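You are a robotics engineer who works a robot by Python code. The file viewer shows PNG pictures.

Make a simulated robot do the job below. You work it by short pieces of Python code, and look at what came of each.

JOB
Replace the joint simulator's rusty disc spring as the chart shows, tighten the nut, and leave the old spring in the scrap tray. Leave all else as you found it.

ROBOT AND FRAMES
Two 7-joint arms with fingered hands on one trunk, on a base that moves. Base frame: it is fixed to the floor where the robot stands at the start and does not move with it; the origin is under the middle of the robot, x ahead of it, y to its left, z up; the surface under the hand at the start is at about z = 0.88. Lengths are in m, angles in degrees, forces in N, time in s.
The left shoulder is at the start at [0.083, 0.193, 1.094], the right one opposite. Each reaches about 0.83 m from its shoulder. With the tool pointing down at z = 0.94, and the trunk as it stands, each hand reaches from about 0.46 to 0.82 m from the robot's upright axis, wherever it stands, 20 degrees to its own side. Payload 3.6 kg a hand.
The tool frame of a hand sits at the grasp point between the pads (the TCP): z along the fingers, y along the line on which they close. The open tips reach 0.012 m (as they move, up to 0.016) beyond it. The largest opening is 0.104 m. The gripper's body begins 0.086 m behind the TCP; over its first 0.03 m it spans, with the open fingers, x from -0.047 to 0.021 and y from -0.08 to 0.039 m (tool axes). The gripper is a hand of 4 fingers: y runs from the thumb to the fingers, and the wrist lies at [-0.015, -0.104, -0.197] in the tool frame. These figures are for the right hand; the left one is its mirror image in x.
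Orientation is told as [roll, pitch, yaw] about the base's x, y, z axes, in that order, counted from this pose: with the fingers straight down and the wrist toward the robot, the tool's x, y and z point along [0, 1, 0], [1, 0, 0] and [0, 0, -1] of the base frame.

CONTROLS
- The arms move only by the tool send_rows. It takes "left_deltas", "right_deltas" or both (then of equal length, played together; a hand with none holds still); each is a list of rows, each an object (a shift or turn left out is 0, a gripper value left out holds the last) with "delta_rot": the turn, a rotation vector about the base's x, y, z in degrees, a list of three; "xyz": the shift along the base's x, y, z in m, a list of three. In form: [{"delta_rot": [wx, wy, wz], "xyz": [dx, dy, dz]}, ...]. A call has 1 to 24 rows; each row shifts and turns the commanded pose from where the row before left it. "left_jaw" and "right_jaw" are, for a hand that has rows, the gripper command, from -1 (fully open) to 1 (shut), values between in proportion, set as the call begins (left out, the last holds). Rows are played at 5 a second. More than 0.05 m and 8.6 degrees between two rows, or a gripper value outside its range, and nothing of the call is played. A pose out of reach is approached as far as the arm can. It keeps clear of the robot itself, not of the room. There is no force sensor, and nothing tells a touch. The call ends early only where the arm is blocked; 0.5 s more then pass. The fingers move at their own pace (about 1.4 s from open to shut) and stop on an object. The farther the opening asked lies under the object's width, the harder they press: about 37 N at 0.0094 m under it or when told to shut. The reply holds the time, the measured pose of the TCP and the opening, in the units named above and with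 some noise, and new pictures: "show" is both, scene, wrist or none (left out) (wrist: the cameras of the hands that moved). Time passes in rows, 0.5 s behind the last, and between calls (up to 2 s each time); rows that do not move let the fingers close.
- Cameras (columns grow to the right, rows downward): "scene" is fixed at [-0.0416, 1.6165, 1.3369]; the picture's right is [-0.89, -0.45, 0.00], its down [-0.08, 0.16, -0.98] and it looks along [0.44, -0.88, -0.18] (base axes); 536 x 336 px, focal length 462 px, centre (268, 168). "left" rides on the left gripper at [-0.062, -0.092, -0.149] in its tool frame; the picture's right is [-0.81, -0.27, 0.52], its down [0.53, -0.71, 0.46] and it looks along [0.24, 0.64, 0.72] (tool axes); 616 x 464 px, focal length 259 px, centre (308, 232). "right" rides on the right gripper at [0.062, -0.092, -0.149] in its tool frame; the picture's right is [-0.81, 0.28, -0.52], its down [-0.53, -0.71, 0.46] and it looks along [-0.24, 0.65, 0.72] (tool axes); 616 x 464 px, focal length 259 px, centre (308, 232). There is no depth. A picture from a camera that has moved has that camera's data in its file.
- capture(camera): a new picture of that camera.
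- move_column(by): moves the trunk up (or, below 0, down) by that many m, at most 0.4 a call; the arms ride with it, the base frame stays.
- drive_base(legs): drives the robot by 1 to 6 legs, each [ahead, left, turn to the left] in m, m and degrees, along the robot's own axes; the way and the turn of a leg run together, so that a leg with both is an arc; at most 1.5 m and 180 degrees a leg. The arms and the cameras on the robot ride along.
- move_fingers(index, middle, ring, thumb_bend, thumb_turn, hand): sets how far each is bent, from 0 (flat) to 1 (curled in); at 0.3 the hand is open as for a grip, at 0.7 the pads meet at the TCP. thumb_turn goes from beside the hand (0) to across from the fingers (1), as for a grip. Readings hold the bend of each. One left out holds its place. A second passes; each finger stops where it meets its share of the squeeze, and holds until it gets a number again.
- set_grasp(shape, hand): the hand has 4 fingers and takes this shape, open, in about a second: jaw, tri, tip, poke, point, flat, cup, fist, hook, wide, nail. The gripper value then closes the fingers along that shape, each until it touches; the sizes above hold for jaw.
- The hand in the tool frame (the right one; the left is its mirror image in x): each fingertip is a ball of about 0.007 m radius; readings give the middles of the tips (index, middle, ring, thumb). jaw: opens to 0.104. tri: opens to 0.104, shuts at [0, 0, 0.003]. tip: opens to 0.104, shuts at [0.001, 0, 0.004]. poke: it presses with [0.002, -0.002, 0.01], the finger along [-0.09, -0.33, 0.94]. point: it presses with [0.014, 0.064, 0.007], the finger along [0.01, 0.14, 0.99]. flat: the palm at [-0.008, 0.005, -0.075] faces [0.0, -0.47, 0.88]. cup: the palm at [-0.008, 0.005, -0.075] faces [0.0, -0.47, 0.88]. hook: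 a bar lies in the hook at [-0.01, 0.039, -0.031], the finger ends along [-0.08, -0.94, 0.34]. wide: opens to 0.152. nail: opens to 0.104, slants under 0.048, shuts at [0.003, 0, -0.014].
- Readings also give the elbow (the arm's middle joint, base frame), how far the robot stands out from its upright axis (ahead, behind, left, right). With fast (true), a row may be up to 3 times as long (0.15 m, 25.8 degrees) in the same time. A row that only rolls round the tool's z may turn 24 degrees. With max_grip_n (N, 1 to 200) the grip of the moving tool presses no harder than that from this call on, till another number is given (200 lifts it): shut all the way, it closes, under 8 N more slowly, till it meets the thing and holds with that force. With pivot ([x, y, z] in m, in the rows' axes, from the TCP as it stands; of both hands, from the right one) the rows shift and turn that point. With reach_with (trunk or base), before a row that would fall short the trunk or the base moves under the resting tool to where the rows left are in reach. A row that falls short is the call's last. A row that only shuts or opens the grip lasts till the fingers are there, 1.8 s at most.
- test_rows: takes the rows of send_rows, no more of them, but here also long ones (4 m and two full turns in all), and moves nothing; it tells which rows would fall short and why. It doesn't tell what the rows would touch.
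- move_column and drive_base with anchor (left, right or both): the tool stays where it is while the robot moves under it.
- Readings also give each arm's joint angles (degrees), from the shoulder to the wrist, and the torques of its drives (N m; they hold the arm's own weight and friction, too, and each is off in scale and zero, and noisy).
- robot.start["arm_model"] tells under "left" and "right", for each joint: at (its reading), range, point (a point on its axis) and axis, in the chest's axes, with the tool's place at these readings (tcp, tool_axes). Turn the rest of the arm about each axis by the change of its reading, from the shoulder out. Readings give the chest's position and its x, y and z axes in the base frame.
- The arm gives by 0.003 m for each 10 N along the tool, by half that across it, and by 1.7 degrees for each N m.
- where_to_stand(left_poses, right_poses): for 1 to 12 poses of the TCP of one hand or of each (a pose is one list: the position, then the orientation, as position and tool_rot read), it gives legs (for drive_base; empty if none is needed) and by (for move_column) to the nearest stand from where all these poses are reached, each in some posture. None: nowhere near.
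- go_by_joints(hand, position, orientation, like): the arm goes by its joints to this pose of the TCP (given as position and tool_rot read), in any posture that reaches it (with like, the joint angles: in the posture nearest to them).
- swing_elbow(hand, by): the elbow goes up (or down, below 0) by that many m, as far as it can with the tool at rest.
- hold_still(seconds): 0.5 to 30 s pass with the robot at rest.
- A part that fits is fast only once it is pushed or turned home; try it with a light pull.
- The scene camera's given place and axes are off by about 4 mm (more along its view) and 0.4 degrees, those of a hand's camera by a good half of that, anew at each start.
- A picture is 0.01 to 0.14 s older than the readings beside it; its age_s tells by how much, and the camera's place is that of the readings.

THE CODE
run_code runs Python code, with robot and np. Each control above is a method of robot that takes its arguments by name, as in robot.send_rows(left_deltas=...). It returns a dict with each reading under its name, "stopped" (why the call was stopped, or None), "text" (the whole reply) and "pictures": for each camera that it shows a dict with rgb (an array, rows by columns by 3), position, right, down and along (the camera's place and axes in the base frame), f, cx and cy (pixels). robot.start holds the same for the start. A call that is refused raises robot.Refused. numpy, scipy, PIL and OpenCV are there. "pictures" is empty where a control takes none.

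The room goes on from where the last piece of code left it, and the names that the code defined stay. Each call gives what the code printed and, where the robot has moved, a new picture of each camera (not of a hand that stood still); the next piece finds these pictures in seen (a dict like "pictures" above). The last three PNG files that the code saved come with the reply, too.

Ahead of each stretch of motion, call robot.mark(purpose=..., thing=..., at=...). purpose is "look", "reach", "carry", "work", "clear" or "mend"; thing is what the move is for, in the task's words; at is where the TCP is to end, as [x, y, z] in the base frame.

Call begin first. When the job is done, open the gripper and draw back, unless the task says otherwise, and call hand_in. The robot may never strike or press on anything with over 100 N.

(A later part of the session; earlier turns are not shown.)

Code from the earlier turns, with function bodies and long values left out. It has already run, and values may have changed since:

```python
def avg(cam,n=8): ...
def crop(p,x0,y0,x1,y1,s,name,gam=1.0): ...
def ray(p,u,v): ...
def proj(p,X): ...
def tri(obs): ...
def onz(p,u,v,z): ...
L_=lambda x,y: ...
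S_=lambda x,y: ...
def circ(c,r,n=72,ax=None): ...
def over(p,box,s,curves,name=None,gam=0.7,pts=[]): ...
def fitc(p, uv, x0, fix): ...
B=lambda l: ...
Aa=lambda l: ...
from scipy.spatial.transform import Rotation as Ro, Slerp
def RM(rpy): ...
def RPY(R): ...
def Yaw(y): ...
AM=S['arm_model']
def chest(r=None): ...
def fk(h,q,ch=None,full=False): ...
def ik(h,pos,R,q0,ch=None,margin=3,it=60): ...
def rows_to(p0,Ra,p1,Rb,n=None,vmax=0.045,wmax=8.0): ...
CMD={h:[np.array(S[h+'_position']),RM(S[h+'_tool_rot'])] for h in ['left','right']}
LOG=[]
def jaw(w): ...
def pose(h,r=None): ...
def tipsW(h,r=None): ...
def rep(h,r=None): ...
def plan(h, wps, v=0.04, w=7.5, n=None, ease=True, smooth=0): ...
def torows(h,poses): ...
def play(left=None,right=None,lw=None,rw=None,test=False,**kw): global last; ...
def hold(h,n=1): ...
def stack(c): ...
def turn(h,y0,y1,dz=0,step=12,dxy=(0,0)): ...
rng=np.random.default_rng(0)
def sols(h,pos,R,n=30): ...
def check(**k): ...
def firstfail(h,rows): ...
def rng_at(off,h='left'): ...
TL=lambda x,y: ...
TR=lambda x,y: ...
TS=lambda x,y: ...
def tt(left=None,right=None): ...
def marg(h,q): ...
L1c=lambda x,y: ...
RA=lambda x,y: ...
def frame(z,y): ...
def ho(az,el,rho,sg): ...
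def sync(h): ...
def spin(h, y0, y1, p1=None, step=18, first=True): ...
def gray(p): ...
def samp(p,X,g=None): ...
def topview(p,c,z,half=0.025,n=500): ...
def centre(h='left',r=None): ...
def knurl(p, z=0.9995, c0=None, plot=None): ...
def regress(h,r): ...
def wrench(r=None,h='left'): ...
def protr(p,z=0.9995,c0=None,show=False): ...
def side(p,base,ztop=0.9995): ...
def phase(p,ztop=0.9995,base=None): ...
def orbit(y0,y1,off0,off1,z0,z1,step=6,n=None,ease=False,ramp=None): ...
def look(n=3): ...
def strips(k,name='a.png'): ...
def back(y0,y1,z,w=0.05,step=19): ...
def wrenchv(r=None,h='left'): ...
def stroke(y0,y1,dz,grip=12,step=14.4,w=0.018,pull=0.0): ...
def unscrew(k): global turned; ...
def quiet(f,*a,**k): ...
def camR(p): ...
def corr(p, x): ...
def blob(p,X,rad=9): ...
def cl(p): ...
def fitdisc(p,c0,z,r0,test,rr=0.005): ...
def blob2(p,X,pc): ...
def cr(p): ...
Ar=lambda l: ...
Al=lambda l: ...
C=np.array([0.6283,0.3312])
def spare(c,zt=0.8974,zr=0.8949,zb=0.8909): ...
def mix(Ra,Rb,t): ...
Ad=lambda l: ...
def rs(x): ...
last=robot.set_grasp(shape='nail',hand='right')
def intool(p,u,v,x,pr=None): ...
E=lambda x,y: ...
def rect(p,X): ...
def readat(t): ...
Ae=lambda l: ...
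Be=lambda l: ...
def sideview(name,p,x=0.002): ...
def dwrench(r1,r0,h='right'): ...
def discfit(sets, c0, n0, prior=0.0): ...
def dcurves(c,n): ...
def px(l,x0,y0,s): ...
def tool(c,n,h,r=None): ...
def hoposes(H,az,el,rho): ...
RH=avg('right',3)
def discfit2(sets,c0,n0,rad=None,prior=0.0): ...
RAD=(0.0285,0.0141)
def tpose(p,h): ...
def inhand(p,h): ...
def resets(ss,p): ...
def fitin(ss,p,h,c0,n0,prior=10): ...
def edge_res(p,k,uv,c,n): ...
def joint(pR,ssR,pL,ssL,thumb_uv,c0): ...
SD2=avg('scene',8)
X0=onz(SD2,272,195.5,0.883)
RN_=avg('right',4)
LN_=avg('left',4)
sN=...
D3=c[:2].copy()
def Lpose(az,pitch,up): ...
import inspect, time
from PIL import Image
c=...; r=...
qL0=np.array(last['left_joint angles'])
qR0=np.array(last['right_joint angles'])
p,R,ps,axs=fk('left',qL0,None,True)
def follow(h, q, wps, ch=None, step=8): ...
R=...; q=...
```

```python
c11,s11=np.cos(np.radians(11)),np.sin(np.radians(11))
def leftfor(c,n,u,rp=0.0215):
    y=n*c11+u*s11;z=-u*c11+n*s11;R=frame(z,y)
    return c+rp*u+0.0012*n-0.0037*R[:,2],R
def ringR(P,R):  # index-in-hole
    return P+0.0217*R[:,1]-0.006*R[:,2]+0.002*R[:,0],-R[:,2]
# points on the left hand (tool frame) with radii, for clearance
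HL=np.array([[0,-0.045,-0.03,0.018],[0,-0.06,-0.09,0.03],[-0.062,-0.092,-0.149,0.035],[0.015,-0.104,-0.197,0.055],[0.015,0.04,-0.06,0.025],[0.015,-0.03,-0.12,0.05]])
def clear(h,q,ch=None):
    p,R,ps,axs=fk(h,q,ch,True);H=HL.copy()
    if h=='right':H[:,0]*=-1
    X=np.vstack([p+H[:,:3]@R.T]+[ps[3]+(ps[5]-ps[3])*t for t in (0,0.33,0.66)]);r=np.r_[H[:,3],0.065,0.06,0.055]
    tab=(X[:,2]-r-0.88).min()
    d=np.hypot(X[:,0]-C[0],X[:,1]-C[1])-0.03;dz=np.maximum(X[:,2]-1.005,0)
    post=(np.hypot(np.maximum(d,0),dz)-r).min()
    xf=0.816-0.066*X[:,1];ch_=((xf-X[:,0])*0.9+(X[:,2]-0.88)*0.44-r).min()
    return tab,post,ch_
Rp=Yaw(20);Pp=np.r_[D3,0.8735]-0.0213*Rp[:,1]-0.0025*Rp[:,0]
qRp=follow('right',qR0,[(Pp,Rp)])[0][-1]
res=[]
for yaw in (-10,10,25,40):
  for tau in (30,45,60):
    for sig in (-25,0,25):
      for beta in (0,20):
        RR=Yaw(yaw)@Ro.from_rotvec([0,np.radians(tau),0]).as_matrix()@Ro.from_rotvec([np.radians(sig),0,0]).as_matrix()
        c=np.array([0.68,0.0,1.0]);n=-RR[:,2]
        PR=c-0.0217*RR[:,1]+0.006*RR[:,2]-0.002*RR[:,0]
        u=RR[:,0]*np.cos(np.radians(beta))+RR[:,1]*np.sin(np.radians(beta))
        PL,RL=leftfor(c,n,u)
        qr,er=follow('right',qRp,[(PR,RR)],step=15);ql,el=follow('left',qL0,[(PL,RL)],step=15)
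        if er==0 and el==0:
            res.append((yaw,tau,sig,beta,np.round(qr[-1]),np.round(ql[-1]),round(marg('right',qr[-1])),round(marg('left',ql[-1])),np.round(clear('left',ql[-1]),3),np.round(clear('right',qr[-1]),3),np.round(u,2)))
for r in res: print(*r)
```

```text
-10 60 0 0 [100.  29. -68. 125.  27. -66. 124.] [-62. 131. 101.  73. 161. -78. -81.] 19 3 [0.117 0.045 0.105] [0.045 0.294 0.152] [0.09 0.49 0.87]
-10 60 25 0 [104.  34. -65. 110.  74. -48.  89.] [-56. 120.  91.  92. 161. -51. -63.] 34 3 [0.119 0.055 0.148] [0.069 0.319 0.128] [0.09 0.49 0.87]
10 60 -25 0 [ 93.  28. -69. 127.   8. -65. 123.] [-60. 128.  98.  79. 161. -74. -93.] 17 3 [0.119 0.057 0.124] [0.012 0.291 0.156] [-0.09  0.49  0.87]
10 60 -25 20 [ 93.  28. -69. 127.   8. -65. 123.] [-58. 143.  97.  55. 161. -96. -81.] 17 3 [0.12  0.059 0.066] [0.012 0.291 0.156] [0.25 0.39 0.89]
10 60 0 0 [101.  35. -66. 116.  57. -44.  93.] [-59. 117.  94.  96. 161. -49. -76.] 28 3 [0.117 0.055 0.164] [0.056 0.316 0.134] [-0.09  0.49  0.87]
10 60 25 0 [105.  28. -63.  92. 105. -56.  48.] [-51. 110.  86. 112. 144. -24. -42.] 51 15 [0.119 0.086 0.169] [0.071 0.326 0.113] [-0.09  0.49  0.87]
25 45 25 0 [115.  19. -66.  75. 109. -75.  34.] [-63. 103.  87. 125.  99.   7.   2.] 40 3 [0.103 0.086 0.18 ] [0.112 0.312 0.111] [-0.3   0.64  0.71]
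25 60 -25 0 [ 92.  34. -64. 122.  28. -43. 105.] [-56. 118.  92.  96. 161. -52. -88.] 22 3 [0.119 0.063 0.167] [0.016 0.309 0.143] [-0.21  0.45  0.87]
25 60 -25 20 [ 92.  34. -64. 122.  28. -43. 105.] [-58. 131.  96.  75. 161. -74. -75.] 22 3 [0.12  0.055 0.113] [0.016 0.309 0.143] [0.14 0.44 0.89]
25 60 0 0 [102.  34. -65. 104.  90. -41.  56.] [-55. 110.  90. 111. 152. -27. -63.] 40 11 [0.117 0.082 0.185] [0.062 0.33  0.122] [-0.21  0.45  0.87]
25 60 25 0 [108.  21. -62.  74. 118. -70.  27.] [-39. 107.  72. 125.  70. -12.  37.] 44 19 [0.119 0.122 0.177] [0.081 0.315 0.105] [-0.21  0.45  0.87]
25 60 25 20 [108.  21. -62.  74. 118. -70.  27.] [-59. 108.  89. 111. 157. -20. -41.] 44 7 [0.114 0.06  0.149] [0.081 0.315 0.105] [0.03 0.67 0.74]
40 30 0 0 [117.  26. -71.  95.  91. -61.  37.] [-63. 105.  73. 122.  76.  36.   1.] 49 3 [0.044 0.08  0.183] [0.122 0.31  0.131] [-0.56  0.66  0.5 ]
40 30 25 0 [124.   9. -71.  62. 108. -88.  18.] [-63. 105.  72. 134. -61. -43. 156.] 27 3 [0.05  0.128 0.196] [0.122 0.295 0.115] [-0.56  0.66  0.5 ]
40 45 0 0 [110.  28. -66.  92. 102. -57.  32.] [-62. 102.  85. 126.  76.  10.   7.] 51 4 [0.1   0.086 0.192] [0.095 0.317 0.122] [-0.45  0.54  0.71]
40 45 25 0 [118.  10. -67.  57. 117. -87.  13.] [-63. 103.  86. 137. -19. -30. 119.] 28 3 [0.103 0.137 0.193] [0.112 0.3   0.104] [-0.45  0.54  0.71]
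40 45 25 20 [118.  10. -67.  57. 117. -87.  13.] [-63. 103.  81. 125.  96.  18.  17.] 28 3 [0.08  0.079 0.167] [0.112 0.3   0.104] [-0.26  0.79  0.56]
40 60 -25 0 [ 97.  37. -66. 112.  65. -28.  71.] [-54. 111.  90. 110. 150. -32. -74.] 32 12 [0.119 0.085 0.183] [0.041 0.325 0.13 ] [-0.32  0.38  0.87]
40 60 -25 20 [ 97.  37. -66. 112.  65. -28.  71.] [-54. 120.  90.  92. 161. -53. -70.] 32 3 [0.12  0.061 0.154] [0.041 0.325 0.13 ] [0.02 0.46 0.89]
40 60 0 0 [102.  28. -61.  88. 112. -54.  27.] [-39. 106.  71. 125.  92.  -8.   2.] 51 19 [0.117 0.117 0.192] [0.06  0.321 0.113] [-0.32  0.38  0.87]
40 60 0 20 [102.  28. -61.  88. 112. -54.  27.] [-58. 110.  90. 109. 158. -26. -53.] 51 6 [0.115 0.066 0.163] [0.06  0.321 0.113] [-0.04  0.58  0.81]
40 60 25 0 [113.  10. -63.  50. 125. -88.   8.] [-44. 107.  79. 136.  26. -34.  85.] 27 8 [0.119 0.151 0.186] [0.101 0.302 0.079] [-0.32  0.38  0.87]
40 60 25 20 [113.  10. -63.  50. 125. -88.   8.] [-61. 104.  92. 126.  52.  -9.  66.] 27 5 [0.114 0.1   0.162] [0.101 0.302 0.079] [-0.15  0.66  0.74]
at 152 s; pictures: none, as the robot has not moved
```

```python
def ik2(h,pos,R,q0,ch=None,k=6):
    # IK, then swivel away from the joint limits a little
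    q,e=ik(h,pos,R,q0,ch,it=25)
    if e>0: return q,e
    lim=np.array(AM[h]['range'])
    for _ in range(k):
        p,Rr,ps,axs=fk(h,q,ch,True)
        J=np.array([np.r_[np.cross(a,p-o),0.2*a] for a,o in zip(axs,ps)]).T
        nv=np.linalg.svd(J)[2][-1]
        g=-np.exp(-(q-lim[:,0])/12)+np.exp(-(lim[:,1]-q)/12)
        st=np.clip(-(g@nv)*25,-4,4)
        if abs(st)<0.3:break
        q2,e2=ik(h,pos,R,q+st*nv,ch,it=6)
        if e2>0:break
        q=q2
    return q,0.
def follow2(h,q,wps,ch=None,step=15):
    p0,R0=fk(h,q,ch);qs=[];err=0
    for p1,R1 in wps:
        p1=np.array(p1,float)
        n=int(max(1,np.ceil(np.linalg.norm(p1-p0)/0.06),np.ceil(np.degrees(Ro.from_matrix(R1@R0.T).magnitude())/step)))
        sl=Slerp([0,1],Ro.from_matrix([R0,R1]))
        for i in range(1,n+1):
            q,e=ik2(h,p0+(p1-p0)*i/n,sl(i/n).as_matrix(),q,ch,k=2);qs.append(q);err=max(err,e)
            if e>0: return qs,e
        p0,R0=p1,R1
    return qs,err
def rv(a,d): return Ro.from_rotvec(np.array(a,float)*np.radians(d)).as_matrix()
def HO(c,yaw,tau,sig,beta):
    RR=Yaw(yaw)@rv([0,1,0],tau)@rv([1,0,0],sig);n=-RR[:,2]
    PR=c-0.0217*RR[:,1]+0.006*RR[:,2]-0.002*RR[:,0]
    u=RR[:,0]*np.cos(np.radians(beta))+RR[:,1]*np.sin(np.radians(beta))
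    return (PR,RR),leftfor(c,n,u)
t0=time.time();res=[]
while time.time()-t0<45:
    c=np.array([rng.uniform(0.62,0.73),rng.uniform(-0.03,0.12),rng.uniform(0.99,1.06)])
    a=(rng.uniform(-30,60),rng.uniform(20,90),rng.uniform(-60,50),rng.uniform(-10,40))
    (PR,RR),(PL,RL)=HO(c,*a)
    ql,el=follow2('left',qL0,[(PL,RL)])
    if el>0 or marg('left',ql[-1])<15 or max(q[5] for q in ql)>-22: continue
    qr,er=follow2('right',qRp,[(PR,RR)])
    if er>0 or marg('right',qr[-1])<15 or max(q[5] for q in qr)>-22: continue
    cl_,cr_=clear('left',ql[-1]),clear('right',qr[-1])
    if min(cl_)<0.04 or min(cr_)<0.045: continue
    res.append((round(np.degrees(np.arccos(-RR[2,2]))),np.round(c,2),np.round(a),np.round(qr[-1]),np.round(ql[-1]),np.round(cl_,2),np.round(cr_,2)))
res.sort(key=lambda r:r[0])
print(len(res))
for r in res[:40]: print(*r)
```

```text
16
63 [0.73 0.01 1.03] [39. 63.  4. 11.] [108.  17. -58.  66. 118. -65.  19.] [-45. 114.  83. 105. 139. -24. -33.] [0.15 0.1  0.14] [0.08 0.32 0.08]
65 [0.66 0.07 1.06] [15. 59. 35. -1.] [114.  10. -60.  71. 114. -71.  42.] [-29.  97.  75. 119. 123. -27.  -9.] [0.17 0.13 0.21] [0.11 0.25 0.14]
65 [0.65 0.11 1.05] [32. 64. 17.  6.] [109.   8. -60.  74. 111. -62.  35.] [-30.  93.  75. 116. 134. -33. -26.] [0.16 0.12 0.21] [0.09 0.21 0.14]
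68 [0.69 0.01 1.02] [57. 68.  9. 10.] [114.   1. -59.  33. 130. -93.  -3.] [-31. 109.  72. 129.  52. -30.  66.] [0.15 0.16 0.18] [0.11 0.29 0.05]
69 [0.68 0.   1.02] [ 8. 66. 29. -4.] [104.  27. -60.  89. 111. -56.  45.] [-36. 111.  77. 115. 125. -26. -19.] [0.15 0.13 0.18] [0.07 0.32 0.12]
70 [ 0.71 -0.02  1.02] [34. 70. 13. -6.] [104.  22. -57.  69. 125. -69.  18.] [-30. 119.  72. 121.  67. -26.  38.] [0.15 0.16 0.17] [0.06 0.35 0.09]
73 [0.66 0.11 1.05] [10. 72. 19. -9.] [103.  16. -62.  95.  87. -40.  69.] [-31. 102.  80. 107. 137. -48. -44.] [0.18 0.13 0.21] [0.05 0.22 0.14]
73 [0.7  0.01 1.04] [-4. 64. 49.  2.] [109.  19. -59.  69. 120. -71.  39.] [-37. 115.  79. 106. 131. -31. -11.] [0.16 0.12 0.15] [0.09 0.32 0.1 ]
74 [ 0.66 -0.    1.03] [12. 72. 28. 22.] [ 99.  30. -58.  93. 117. -53.  40.] [-44. 114.  83. 104. 148. -40. -25.] [0.15 0.1  0.17] [0.05 0.32 0.14]
74 [ 0.66 -0.01  1.05] [50. 74. 15. 16.] [108.  14. -56.  59. 134. -86.  12.] [-24. 111.  72. 129.  74. -33.  59.] [0.18 0.18 0.21] [0.08 0.31 0.09]
74 [ 0.67 -0.    1.03] [12. 69. 40. 13.] [106.  21. -58.  73. 125. -72.  30.] [-34. 111.  74. 115. 121. -26.   5.] [0.16 0.13 0.17] [0.07 0.32 0.11]
74 [0.7  0.07 1.02] [ 5. 66. 47. 11.] [110.   4. -58.  50. 120. -75.  27.] [-41. 108.  79. 101. 143. -35. -22.] [0.14 0.08 0.13] [0.09 0.26 0.08]
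79 [0.67 0.01 1.05] [12. 74. 47. -9.] [107.  13. -56.  59. 131. -81.  23.] [-21. 117.  74. 126.  76. -46.  46.] [0.19 0.2  0.2 ] [0.08 0.3  0.09]
82 [0.67 0.04 1.04] [ 6. 79. 46.  9.] [101.  14. -54.  71. 127. -67.  28.] [-27. 111.  76. 111. 116. -43.   7.] [0.18 0.16 0.18] [0.05 0.27 0.11]
83 [0.68 0.07 1.05] [ 1. 79. 49.  9.] [103.   9. -54.  64. 126. -66.  27.] [-29. 112.  77. 104. 124. -46.  -3.] [0.19 0.15 0.16] [0.06 0.25 0.1 ]
90 [ 0.68 -0.01  1.04] [52. 90. 11. -3.] [101.  10. -50.  50. 139. -88.  11.] [-19. 130.  74. 119.  81. -56.  49.] [0.19 0.22 0.19] [0.05 0.31 0.05]
at 152 s; pictures: none, as the robot has not moved
```

```python
for r in LOG[-22:]:
    try:
        P,R=pose('right',r);PL_,RL_=pose('left',r)
        t=np.array(r['right_fingertips'])*1000
        print(r['clock'],r['right_shape'],'R',np.round(P,3),'g',np.round(-R[2],2),'w',r['right_width'],t[0],t[3],'| L',np.round(PL_,3),'g',np.round(-RL_[2],2),r['left_width'])
    except Exception as e: print(e)
```

```text
103.4 jaw R [ 0.565 -0.052  1.154] g [-0.  0.  1.] w 0.1038 [ 6.2 57.3  2.7] [  0.3 -58.6   2.5] | L [0.636 0.515 0.901] g [ 0.01 -0.    1.  ] 0.0317
104.7 jaw R [ 0.565 -0.052  1.154] g [-0.  0.  1.] w 0.1038 [ 6.2 57.3  2.7] [  0.3 -58.6   2.5] | L [0.635 0.514 0.948] g [0.01 0.   1.  ] 0.0786
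107.6 jaw R [ 0.565 -0.052  1.154] g [-0.  0.  1.] w 0.1038 [ 6.2 57.3  2.7] [  0.3 -58.6   2.5] | L [0.628 0.33  1.003] g [-0. -0.  1.] 0.0786
115.1 tri R [0.652 0.093 0.933] g [-0. -0.  1.] w 0.0769 [ 9.  45.6  3.3] [ -0.2 -47.2   2.7] | L [0.628 0.332 0.958] g [-0. -0.  1.] 0.0786
116.6 tri R [0.654 0.097 0.898] g [-0. -0.  1.] w 0.077 [ 9.  45.6  3.3] [ -0.2 -47.2   2.7] | L [0.629 0.33  0.957] g [-0. -0.  1.] 0.0492
117.5 tri R [0.652 0.095 0.898] g [-0. -0.  1.] w 0.0521 [ 9.  32.2  3.8] [  0.4 -35.8   2.9] | L [0.629 0.33  0.957] g [-0. -0.  1.] 0.0488
119.1 tri R [0.653 0.098 0.927] g [-0. -0.  1.] w 0.0482 [ 9.9 31.2  3.6] [ -0.9 -34.5   3.4] | L [0.629 0.331 0.978] g [-0. -0.  1.] 0.0481
124.0 tri R [ 0.64  -0.258  1.18 ] g [-0.34 -0.57  0.75] w 0.0411 [ 8.3 27.5  4.3] [  0.1 -29.    2.7] | L [ 0.597 -0.109  0.93 ] g [ 0. -0.  1.] 0.0478
125.2 tri R [ 0.64  -0.258  1.18 ] g [-0.34 -0.57  0.75] w 0.0411 [ 8.3 27.5  4.3] [  0.1 -29.    2.7] | L [ 0.593 -0.11   0.896] g [ 0. -0.  1.] 0.0478
127.6 tri R [ 0.64  -0.258  1.18 ] g [-0.34 -0.57  0.75] w 0.0411 [ 8.3 27.5  4.3] [  0.1 -29.    2.7] | L [ 0.593 -0.1    0.965] g [-0. -0.  1.] 0.0736
131.9 nail R [ 0.72  -0.163  0.913] g [0. 0. 1.] w 0.0255 [  1.9  19.4 -13.9] [  2.4 -21.2 -14.7] | L [0.62  0.069 1.018] g [0. 0. 1.] 0.0736
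133.4 nail R [ 0.755 -0.14   0.889] g [-0.  0.  1.] w 0.0197 [  3.   17.1 -12.3] [  2.3 -17.7 -14.6] | L [0.62  0.069 1.018] g [0. 0. 1.] 0.0736
134.5 nail R [ 0.754 -0.14   0.875] g [-0.  0.  1.] w 0.0199 [  2.8  18.4 -12.5] [  1.7 -17.4 -14.9] | L [0.62  0.069 1.018] g [0. 0. 1.] 0.0736
135.8 nail R [ 0.754 -0.139  0.875] g [-0.  0.  1.] w 0.0105 [  2.5  11.9 -14.2] [  3.1 -14.1 -14.8] | L [0.62  0.069 1.018] g [0. 0. 1.] 0.0736
136.9 nail R [ 0.755 -0.139  0.898] g [-0.  0.  1.] w 0.0095 [  3.4  11.4 -13.4] [  3.1 -14.1 -14.8] | L [0.62  0.069 1.018] g [0. 0. 1.] 0.0736
139.2 nail R [ 0.721 -0.102  0.99 ] g [-0.33 -0.4   0.85] w 0.0085 [  3.1  11.  -13.1] [  3.1 -14.1 -14.8] | L [0.631 0.12  1.08 ] g [0.69 0.01 0.72] 0.0736
142.7 nail R [0.69  0.    1.222] g [-0.52 -0.83  0.21] w 0.0087 [  3.1  11.  -13.1] [  1.9 -13.2 -14.6] | L [0.676 0.039 1.192] g [ 0.83  0.51 -0.21] 0.0818
143.7 nail R [0.69  0.    1.222] g [-0.52 -0.83  0.21] w 0.0087 [  3.1  11.  -13.1] [  1.9 -13.2 -14.6] | L [0.68  0.006 1.2  ] g [ 0.83  0.51 -0.21] 0.0754
144.7 nail R [0.69  0.    1.222] g [-0.52 -0.83  0.21] w 0.0086 [  3.1  11.  -13.1] [  1.9 -13.2 -14.6] | L [ 0.678 -0.008  1.205] g [ 0.83  0.51 -0.21] 0.0674
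145.6 nail R [0.69  0.    1.222] g [-0.52 -0.83  0.21] w 0.0086 [  3.1  11.  -13.1] [  1.9 -13.2 -14.6] | L [ 0.68  -0.008  1.205] g [ 0.83  0.51 -0.21] 0.0517
148.0 nail R [ 0.695 -0.04   1.229] g [-0.52 -0.83  0.21] w 0.0184 [  2.4  16.8 -12.8] [  2.3 -17.4 -14.3] | L [ 0.68  -0.008  1.205] g [ 0.83  0.51 -0.21] 0.041
152.2 nail R [ 0.746 -0.075  0.97 ] g [-0. -0.  1.] w 0.0187 [  1.9  17.6 -13.3] [  3.2 -18.3 -14.8] | L [0.628 0.13  1.02 ] g [ 0. -0.  1.] 0.0763
at 152 s; pictures: none, as the robot has not moved
```

```python
pL=cl(avg('left',6));pR=cr(avg('right',6))
c3=np.r_[D3,0.8785+0.0021];n3=np.array([0,0,1.])
def around(p,X,w=36):
    u,v=proj(p,np.array(X));u=int(round(u));v=int(round(v));return (max(u-w,0),max(v-w,0),min(u+w,616),min(v+w,464))
def dc(c,n,ro=0.0285,ri=0.0141): return [circ(c+n*0.0047,ri,72,n),circ(c+n*0.0021,ro,72,n),circ(c-n*0.0021,ro,72,n),circ(c+n*0.0005,ri,72,n)]
def side(ims,name):
    W_=sum(i.width for i in ims);H_=max(i.height for i in ims);o=Image.new('RGB',(W_,H_));x=0
    for i in ims:o.paste(i,(x,0));x+=i.width
    o.save(name)
side([over(pL,around(pL,c3,30),12,dc(c3,n3)),over(pR,around(pR,c3,36),10,dc(c3,n3))],'a.png')
side([over(pL,around(pL,c3,30),12,[],gam=0.5),over(pR,around(pR,c3,36),10,[],gam=0.5)],'b.png')
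```

```text
at 152 s; pictures: a.png, b.png
```

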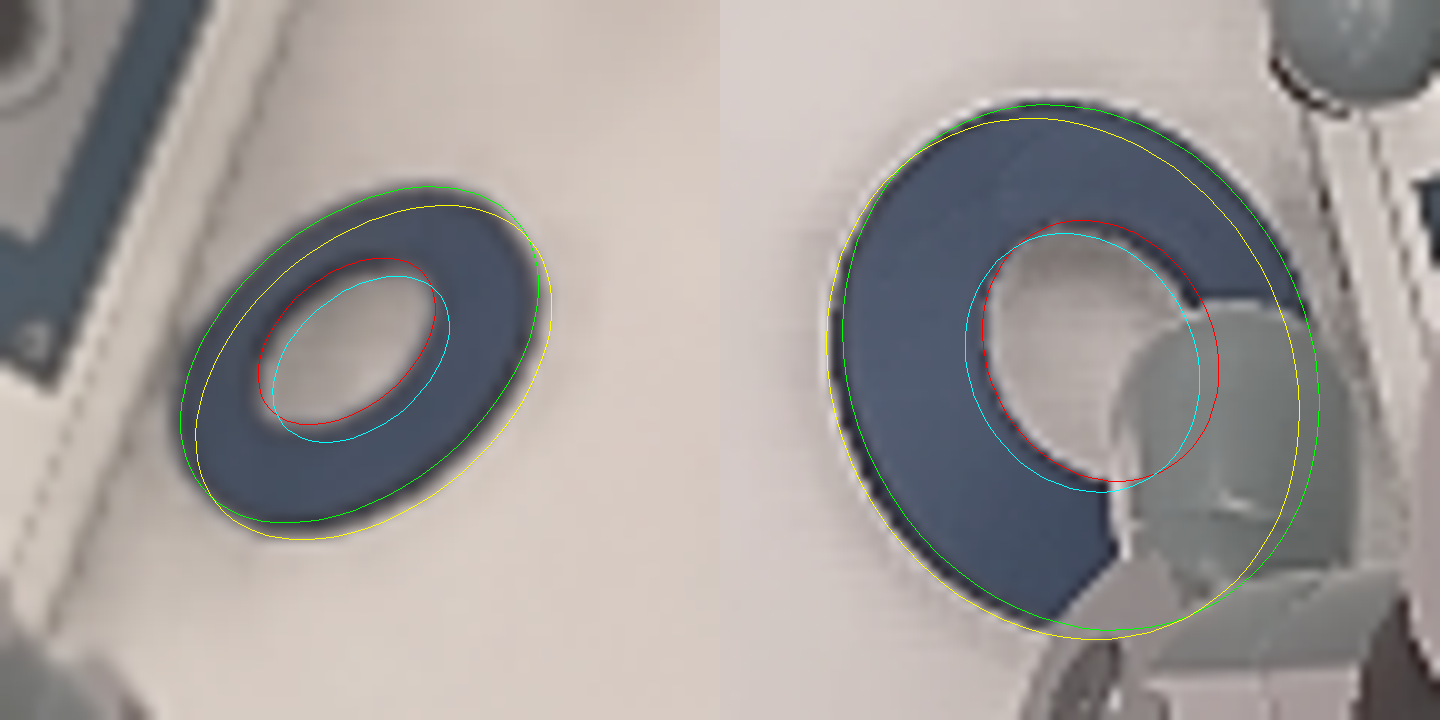

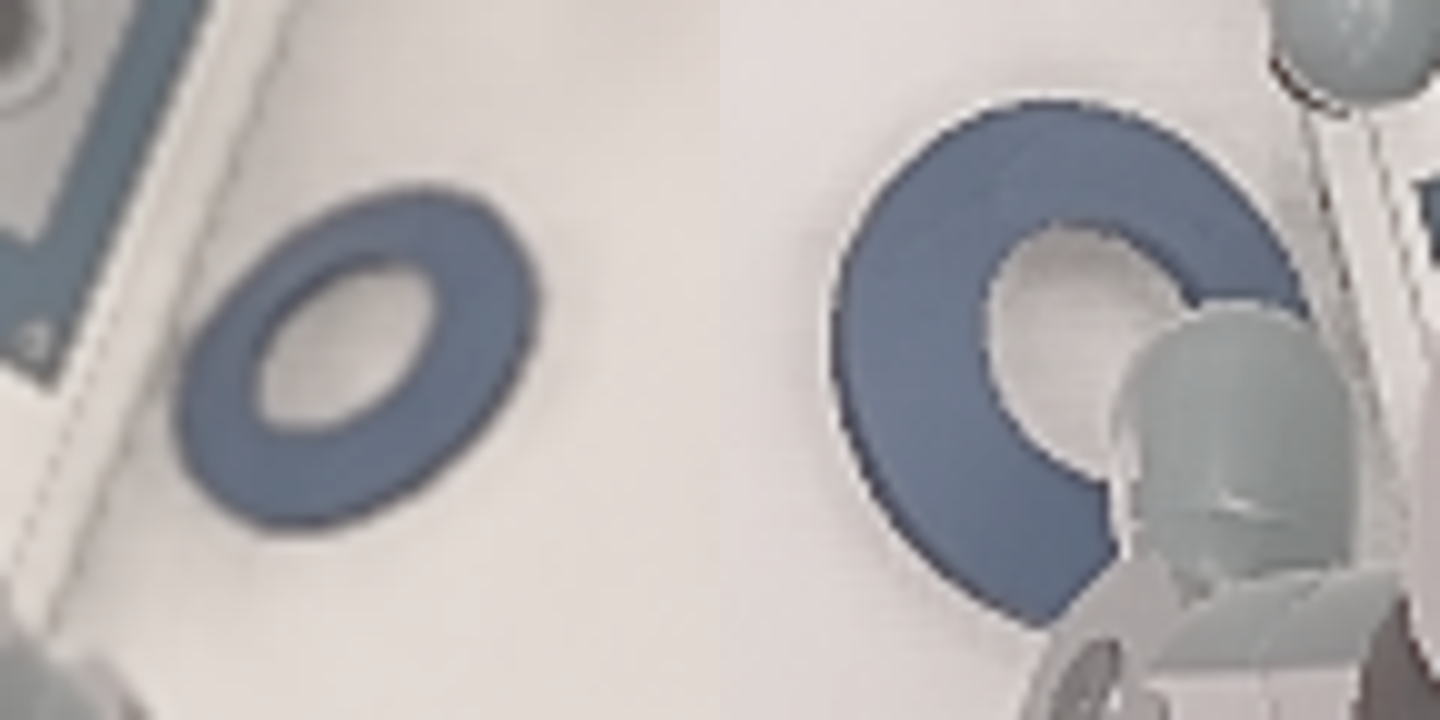

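```python
Rp=Yaw(15);Pp=np.r_[D3,0.8735]-0.0213*Rp[:,1]-0.0025*Rp[:,0]
robot.mark(purpose='mend',thing='new disc spring',at=Pp.tolist())
pa=plan('right',[(Pp+[-0.006,-0.002,0.045],Yaw(22)),(Pp+[0,0,0.0155],Rp)],v=0.02,w=7.5,smooth=1)
check(right=pa);r=play(right=pa,rw=0.02)
print(r['right_fingertips'],r['right_width'],tipsW('right')[[0,3]],Pp)
r_free=r
pL=cl(avg('left',5));pR=cr(avg('right',5))
T=tipsW('right')[[0,3]];Td=T.copy();Td[:,2]=0.8832
side([over(pL,around(pL,c3,36),10,dc(c3,n3),pts=list(T)+list(Td)),over(pR,around(pR,c3,60),6,dc(c3,n3),pts=list(T)+list(Td))],'a.png')
for t in T: print('tip radius from ring centre',np.round((t[:2]-D3)@Rp[:2,:2]*1000,1))
```

```text
right t 154.2 pos [ 0.7617 -0.0619  0.8896] rot [0.1, 0.3, 14.9] err mm [0.  0.8 0.6] deg [ 0.   0.3 -0.1] w 0.0187 stop None
   tips [[1.9, 17.6, -13.3], [-8.3, -3.8, -46.7], [-25.6, -6.9, -54.5], [3.2, -18.3, -14.8]] bend [0.72, 0.93, 0.95, 0.5, 1.0]
   q [120.6, 17.4, -87.0, 87.0, 56.6, -71.4, 59.1] tau [17.03, -0.1, 8.24, 0.73, -0.46, 0.4, -0.02]
[[0.0019, 0.0176, -0.0133], [-0.0083, -0.0038, -0.0467], [-0.0256, -0.0069, -0.0545], [0.0032, -0.0183, -0.0148]] 0.0187 [[ 0.7783 -0.0555  0.9028]
 [ 0.7433 -0.0635  0.9045]] [ 0.7617 -0.0627  0.8735]
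tip radius from ring centre [ 0.1 -3.4]
tip radius from ring centre [  1.4 -39.3]
at 154 s; pictures: scene, right, a.png
```

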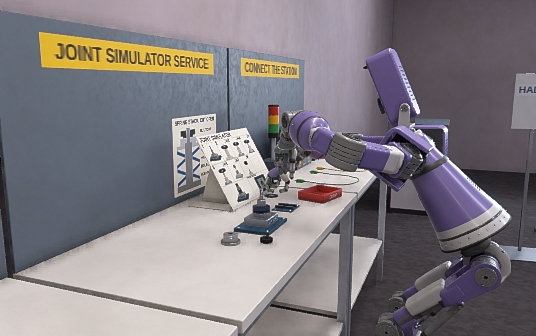

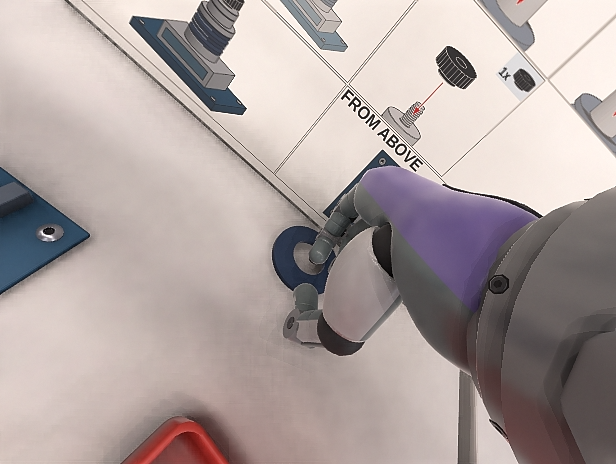

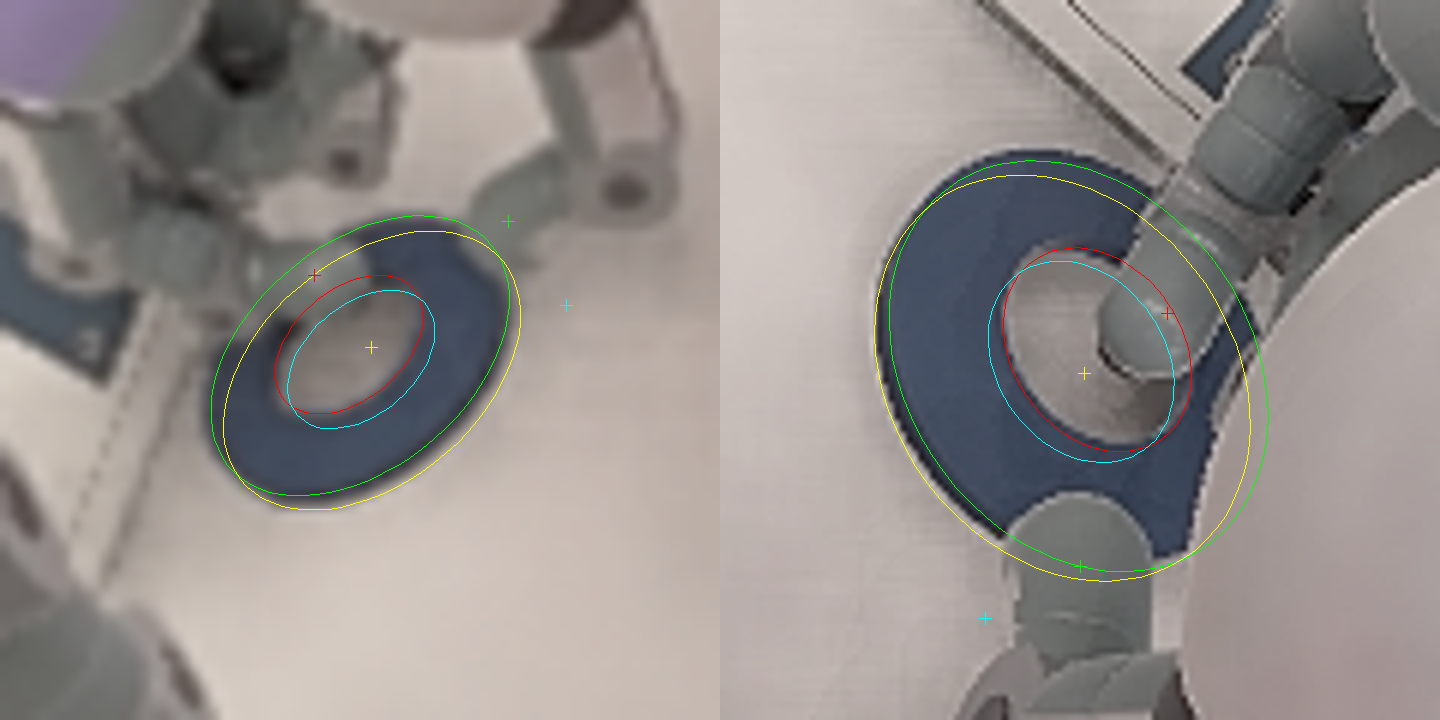

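```python
Pq=Pp+0.0005*Rp[:,1]-0.0008*Rp[:,0]
robot.mark(purpose='mend',thing='new disc spring',at=Pq.tolist())
pa=[(Pq+[0,0,z],Rp) for z in (0.010,0.005,0.002,0)]
r=play(right=pa);dwrench(r,r_free,'right')
pL=cl(avg('left',5));pR=cr(avg('right',5))
T=tipsW('right')[[0,3]]
side([over(pL,around(pL,c3,36),10,dc(c3,n3),pts=list(T)),over(pR,around(pR,c3,60),6,dc(c3,n3),pts=list(T))],'a.png')
for t in T: print('tip radius from ring centre',np.round((t[:2]-D3)@Rp[:2,:2]*1000,1),t[2])
```

```text
right t 155.5 pos [ 0.7633 -0.0636  0.8764] rot [0.0, 0.0, 14.9] err mm [ 0.9 -0.3  2.9] deg [ 0.   0.  -0.1] w 0.0194 stop None
   tips [[3.1, 17.4, -14.1], [-8.3, -3.8, -46.7], [-25.6, -6.9, -54.5], [3.2, -18.3, -14.8]] bend [0.72, 0.93, 0.95, 0.5, 1.0]
   q [119.1, 17.6, -87.6, 87.0, 54.8, -70.2, 59.5] tau [15.42, -0.24, 7.19, 1.18, -0.29, 0.25, 0.07]
   dF [ 0.5  0.7 -2.8]
tip radius from ring centre [-0.7 -2.6] 0.8905
tip radius from ring centre [ -0.6 -38.3] 0.8912
at 155 s; pictures: scene, right, a.png
```

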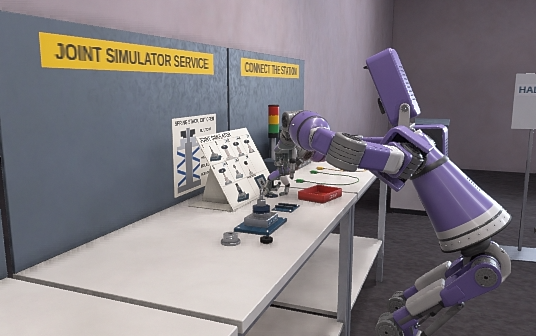

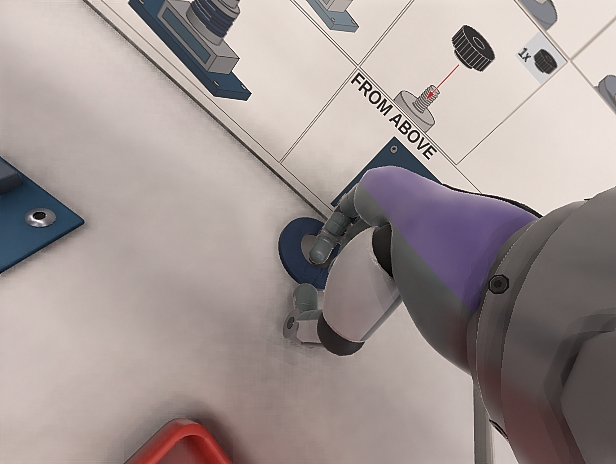

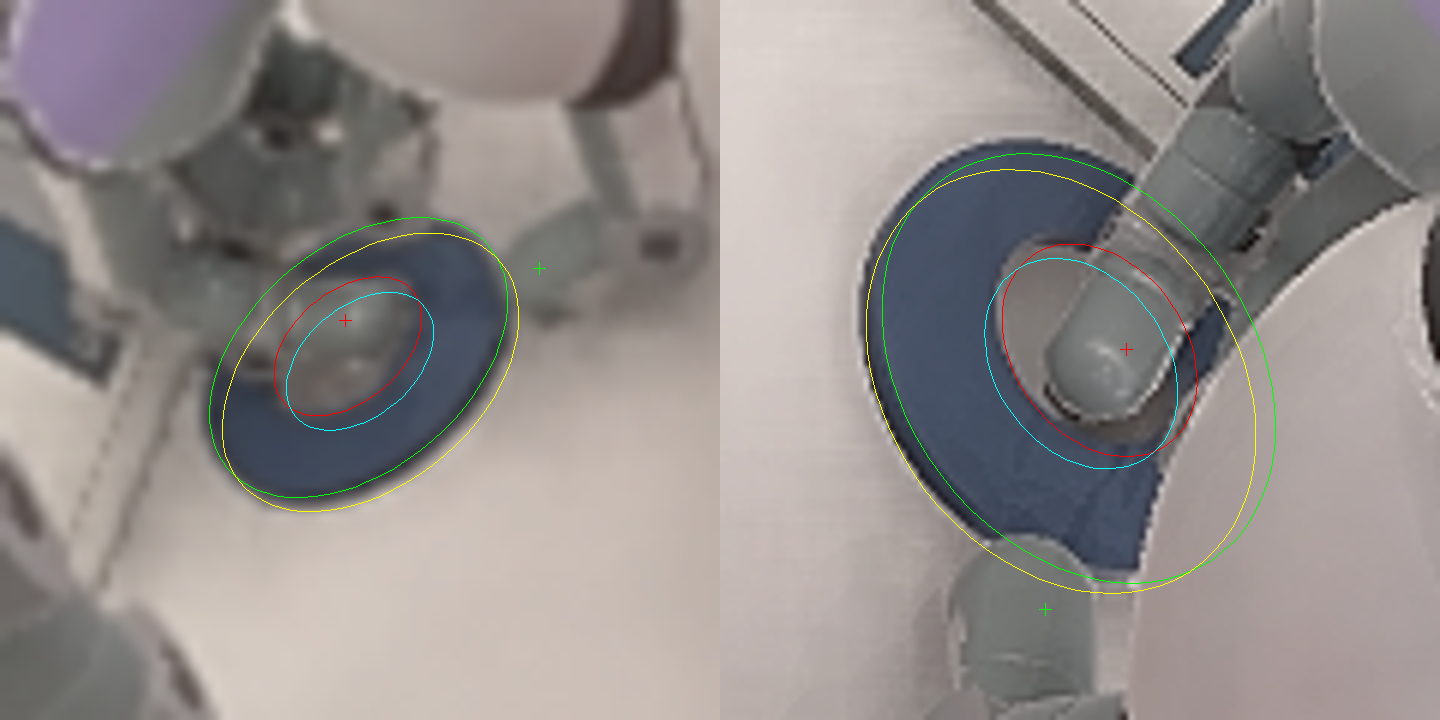

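```python
Pq2=Pq+[0,0,-0.0008]
r=play(right=[(Pq2,Rp)]*4,rw=0,max_grip_n=6)
robot.mark(purpose='carry',thing='new disc spring',at=(Pq+[0,0,0.024]).tolist())
r=play(right=[(Pq+[0,0,z],Rp) for z in (0.006,0.014,0.024)])
pL=cl(avg('left',5));pR=cr(avg('right',5))
cR,nR=ringR(*pose('right'))
T=tipsW('right')[[0,3]]
side([over(pL,around(pL,cR,36),10,dc(cR,nR),pts=list(T)),over(pR,around(pR,cR,60),6,dc(cR,nR),pts=list(T))],'a.png')
side([over(pL,around(pL,cR,36),10,[]),over(pR,around(pR,cR,60),6,[])],'b.png')
print(around(pL,cR,36),around(pR,cR,60))
```

```text
right t 157.1 pos [ 0.7622 -0.0638  0.8733] rot [0.1, 0.1, 15.0] err mm [-0.2 -0.5  0.6] deg [ 0.1  0.1 -0. ] w 0.009 stop None
   tips [[4.3, 11.1, -14.0], [-7.4, -3.0, -55.7], [-25.0, -6.0, -62.8], [3.3, -14.1, -15.5]] bend [0.74, 0.99, 1.0, 0.5, 1.0]
   q [118.8, 17.7, -87.6, 87.0, 54.7, -70.1, 59.5] tau [16.46, -1.17, 7.69, 1.19, -0.22, 0.31, 0.03]
right t 158.2 pos [ 0.7624 -0.0632  0.8967] rot [0.0, 0.1, 15.0] err mm [ 0.   0.1 -0.8] deg [-0.   0.1 -0. ] w 0.0086 stop None
   tips [[3.9, 10.0, -14.5], [-8.6, -3.4, -58.0], [-25.0, -4.5, -65.4], [2.9, -12.8, -15.6]] bend [0.74, 1.0, 1.0, 0.5, 1.0]
   q [121.1, 17.7, -86.9, 87.2, 57.1, -71.5, 58.8] tau [17.61, -0.76, 8.75, 0.82, -0.42, 0.31, 0.03]
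(279, 137, 351, 209) (255, 194, 375, 314)
at 158 s; pictures: scene, right, a.png, b.png
```

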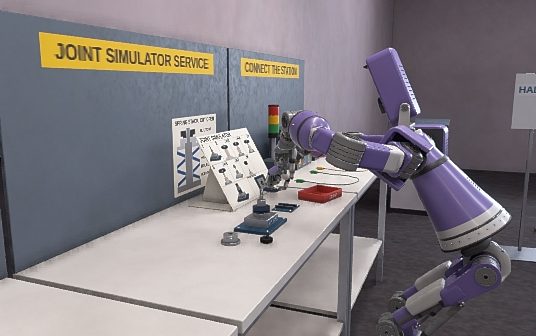

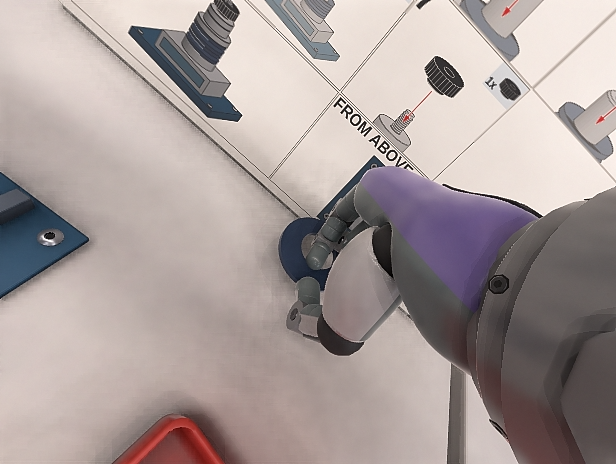

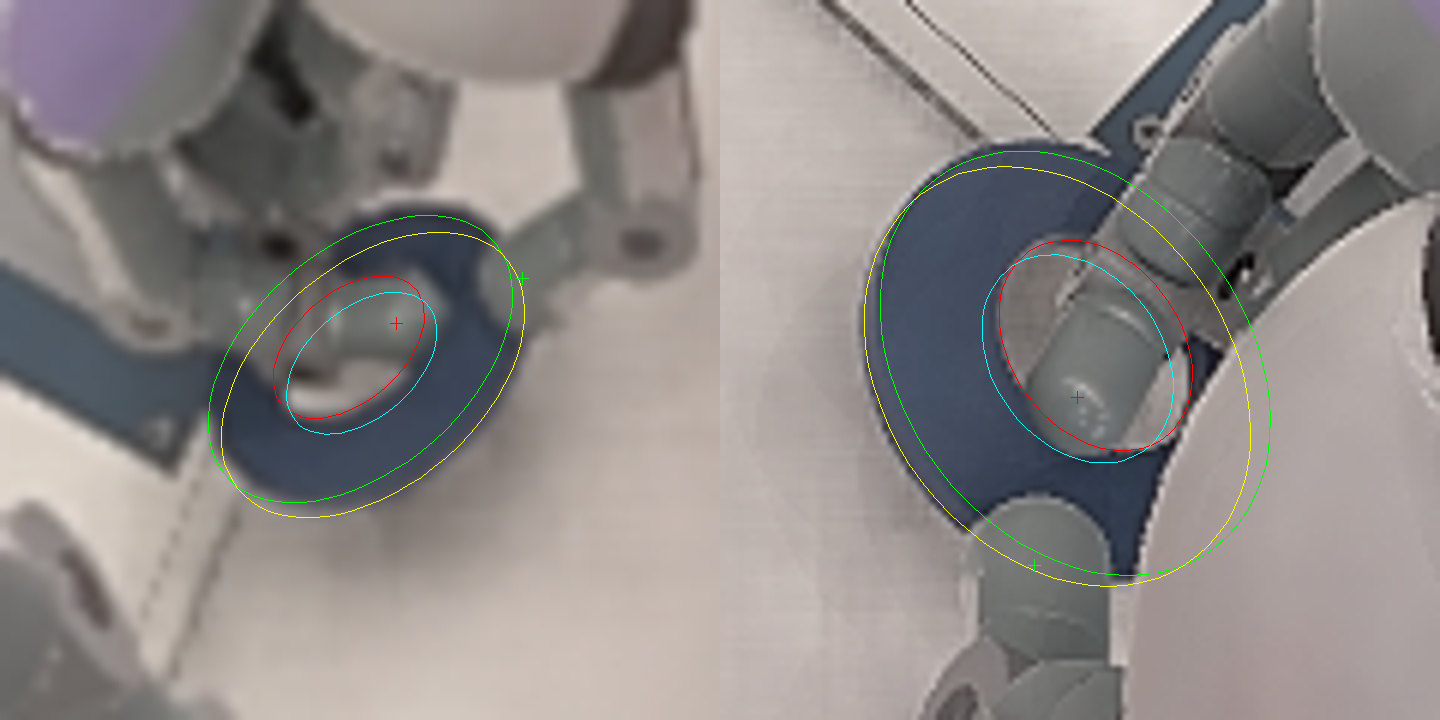

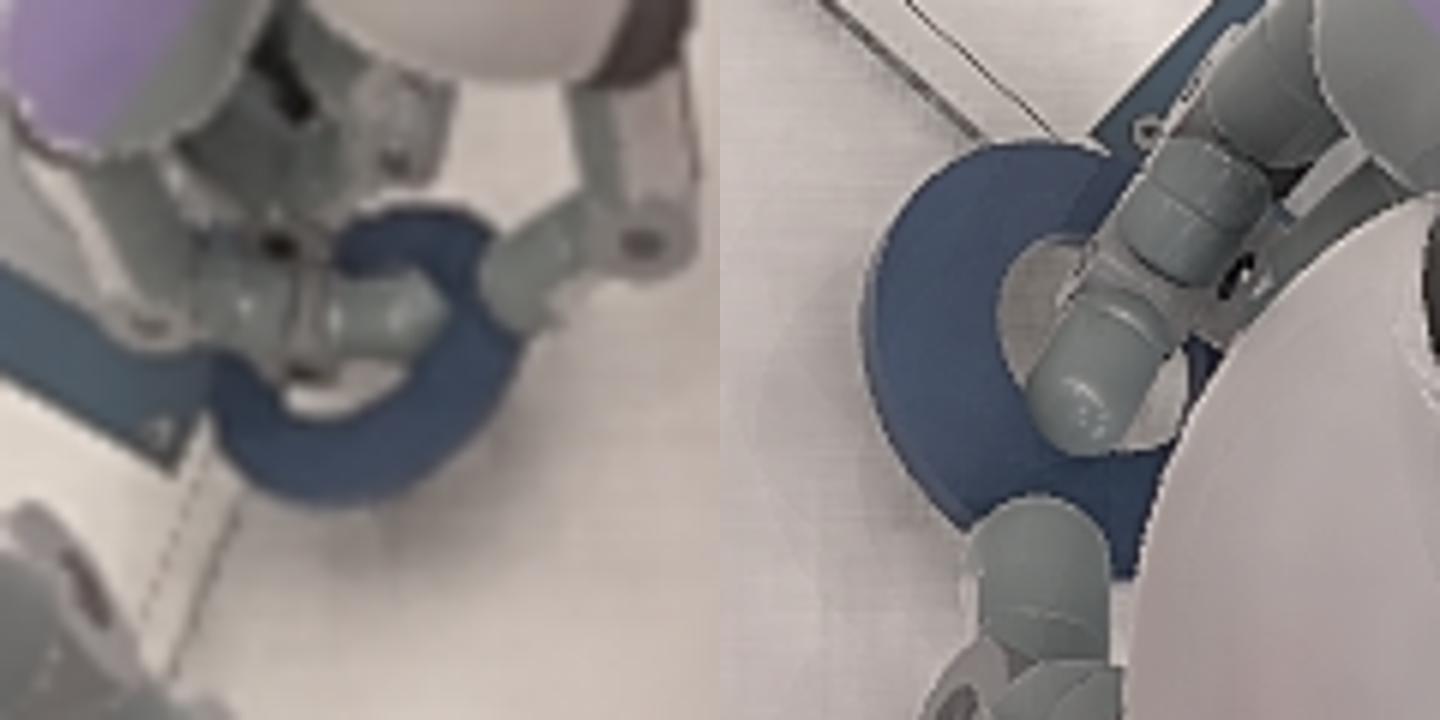

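```python
bL=(279,137);bR=(255,194)
def PL_(l): return px(l,bL[0],bL[1],10)
def PR_(l): return px([(x-720,y) for x,y in l],bR[0],bR[1],6)
sets=[(pR,'rimt',PR_([(1020,141),(960,152),(1075,145),(915,190)])),(pR,'rimb',PR_([(864,320),(872,385),(900,450),(945,508),(1120,580)])),
      (pR,'hole',PR_([(997,310),(1010,262),(1060,238),(1015,375),(1125,451)])),
      (pL,'rimt',PL_([(420,203),(375,210),(465,212),(212,390)])),(pL,'rimb',PL_([(320,508),(270,495),(380,493),(440,450),(495,390),(235,462)])),
      (pL,'hole',PL_([(320,417),(290,408),(365,405),(400,378)]))]
cF,nF=discfit2(sets,cR,nR,rad=RAD,prior=2)
ctR,ntR=tool(cF,nF,'right')
P,R=pose('right')
for nm,a,b in (('DIP',(305,312),(1125,280)),('PIP',(175,300),(1240,130)),('tip',(395,312),(1085,400))):
    X,e=tri([(pL,*PL_([a])[0]),(pR,*PR_([b])[0])]);print(nm,np.round(R.T@(X-P)*1000,1),e)
side([over(pL,around(pL,cR,36),10,dc(cF,nF)),over(pR,around(pR,cR,60),6,dc(cF,nF))],'a.png')
setsR0=[s for s in sets if s[0] is pR]
```

```text
fit rms 0.51 radii 0.0286 0.014
   in right tool mm [ 3.2 20.1 -9.2] normal [ 0.015 -0.016 -1.   ]
DIP [  7.4  19.8 -25.4] [[0.1, 0.0], [0.1, -0.2]]
PIP [  3.   42.1 -32.6] [[-0.6, -0.4], [-1.3, 1.1]]
tip [  3.8   8.8 -16.8] [[0.2, 0.0], [0.2, -0.3]]
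at 158 s; pictures: a.png
```

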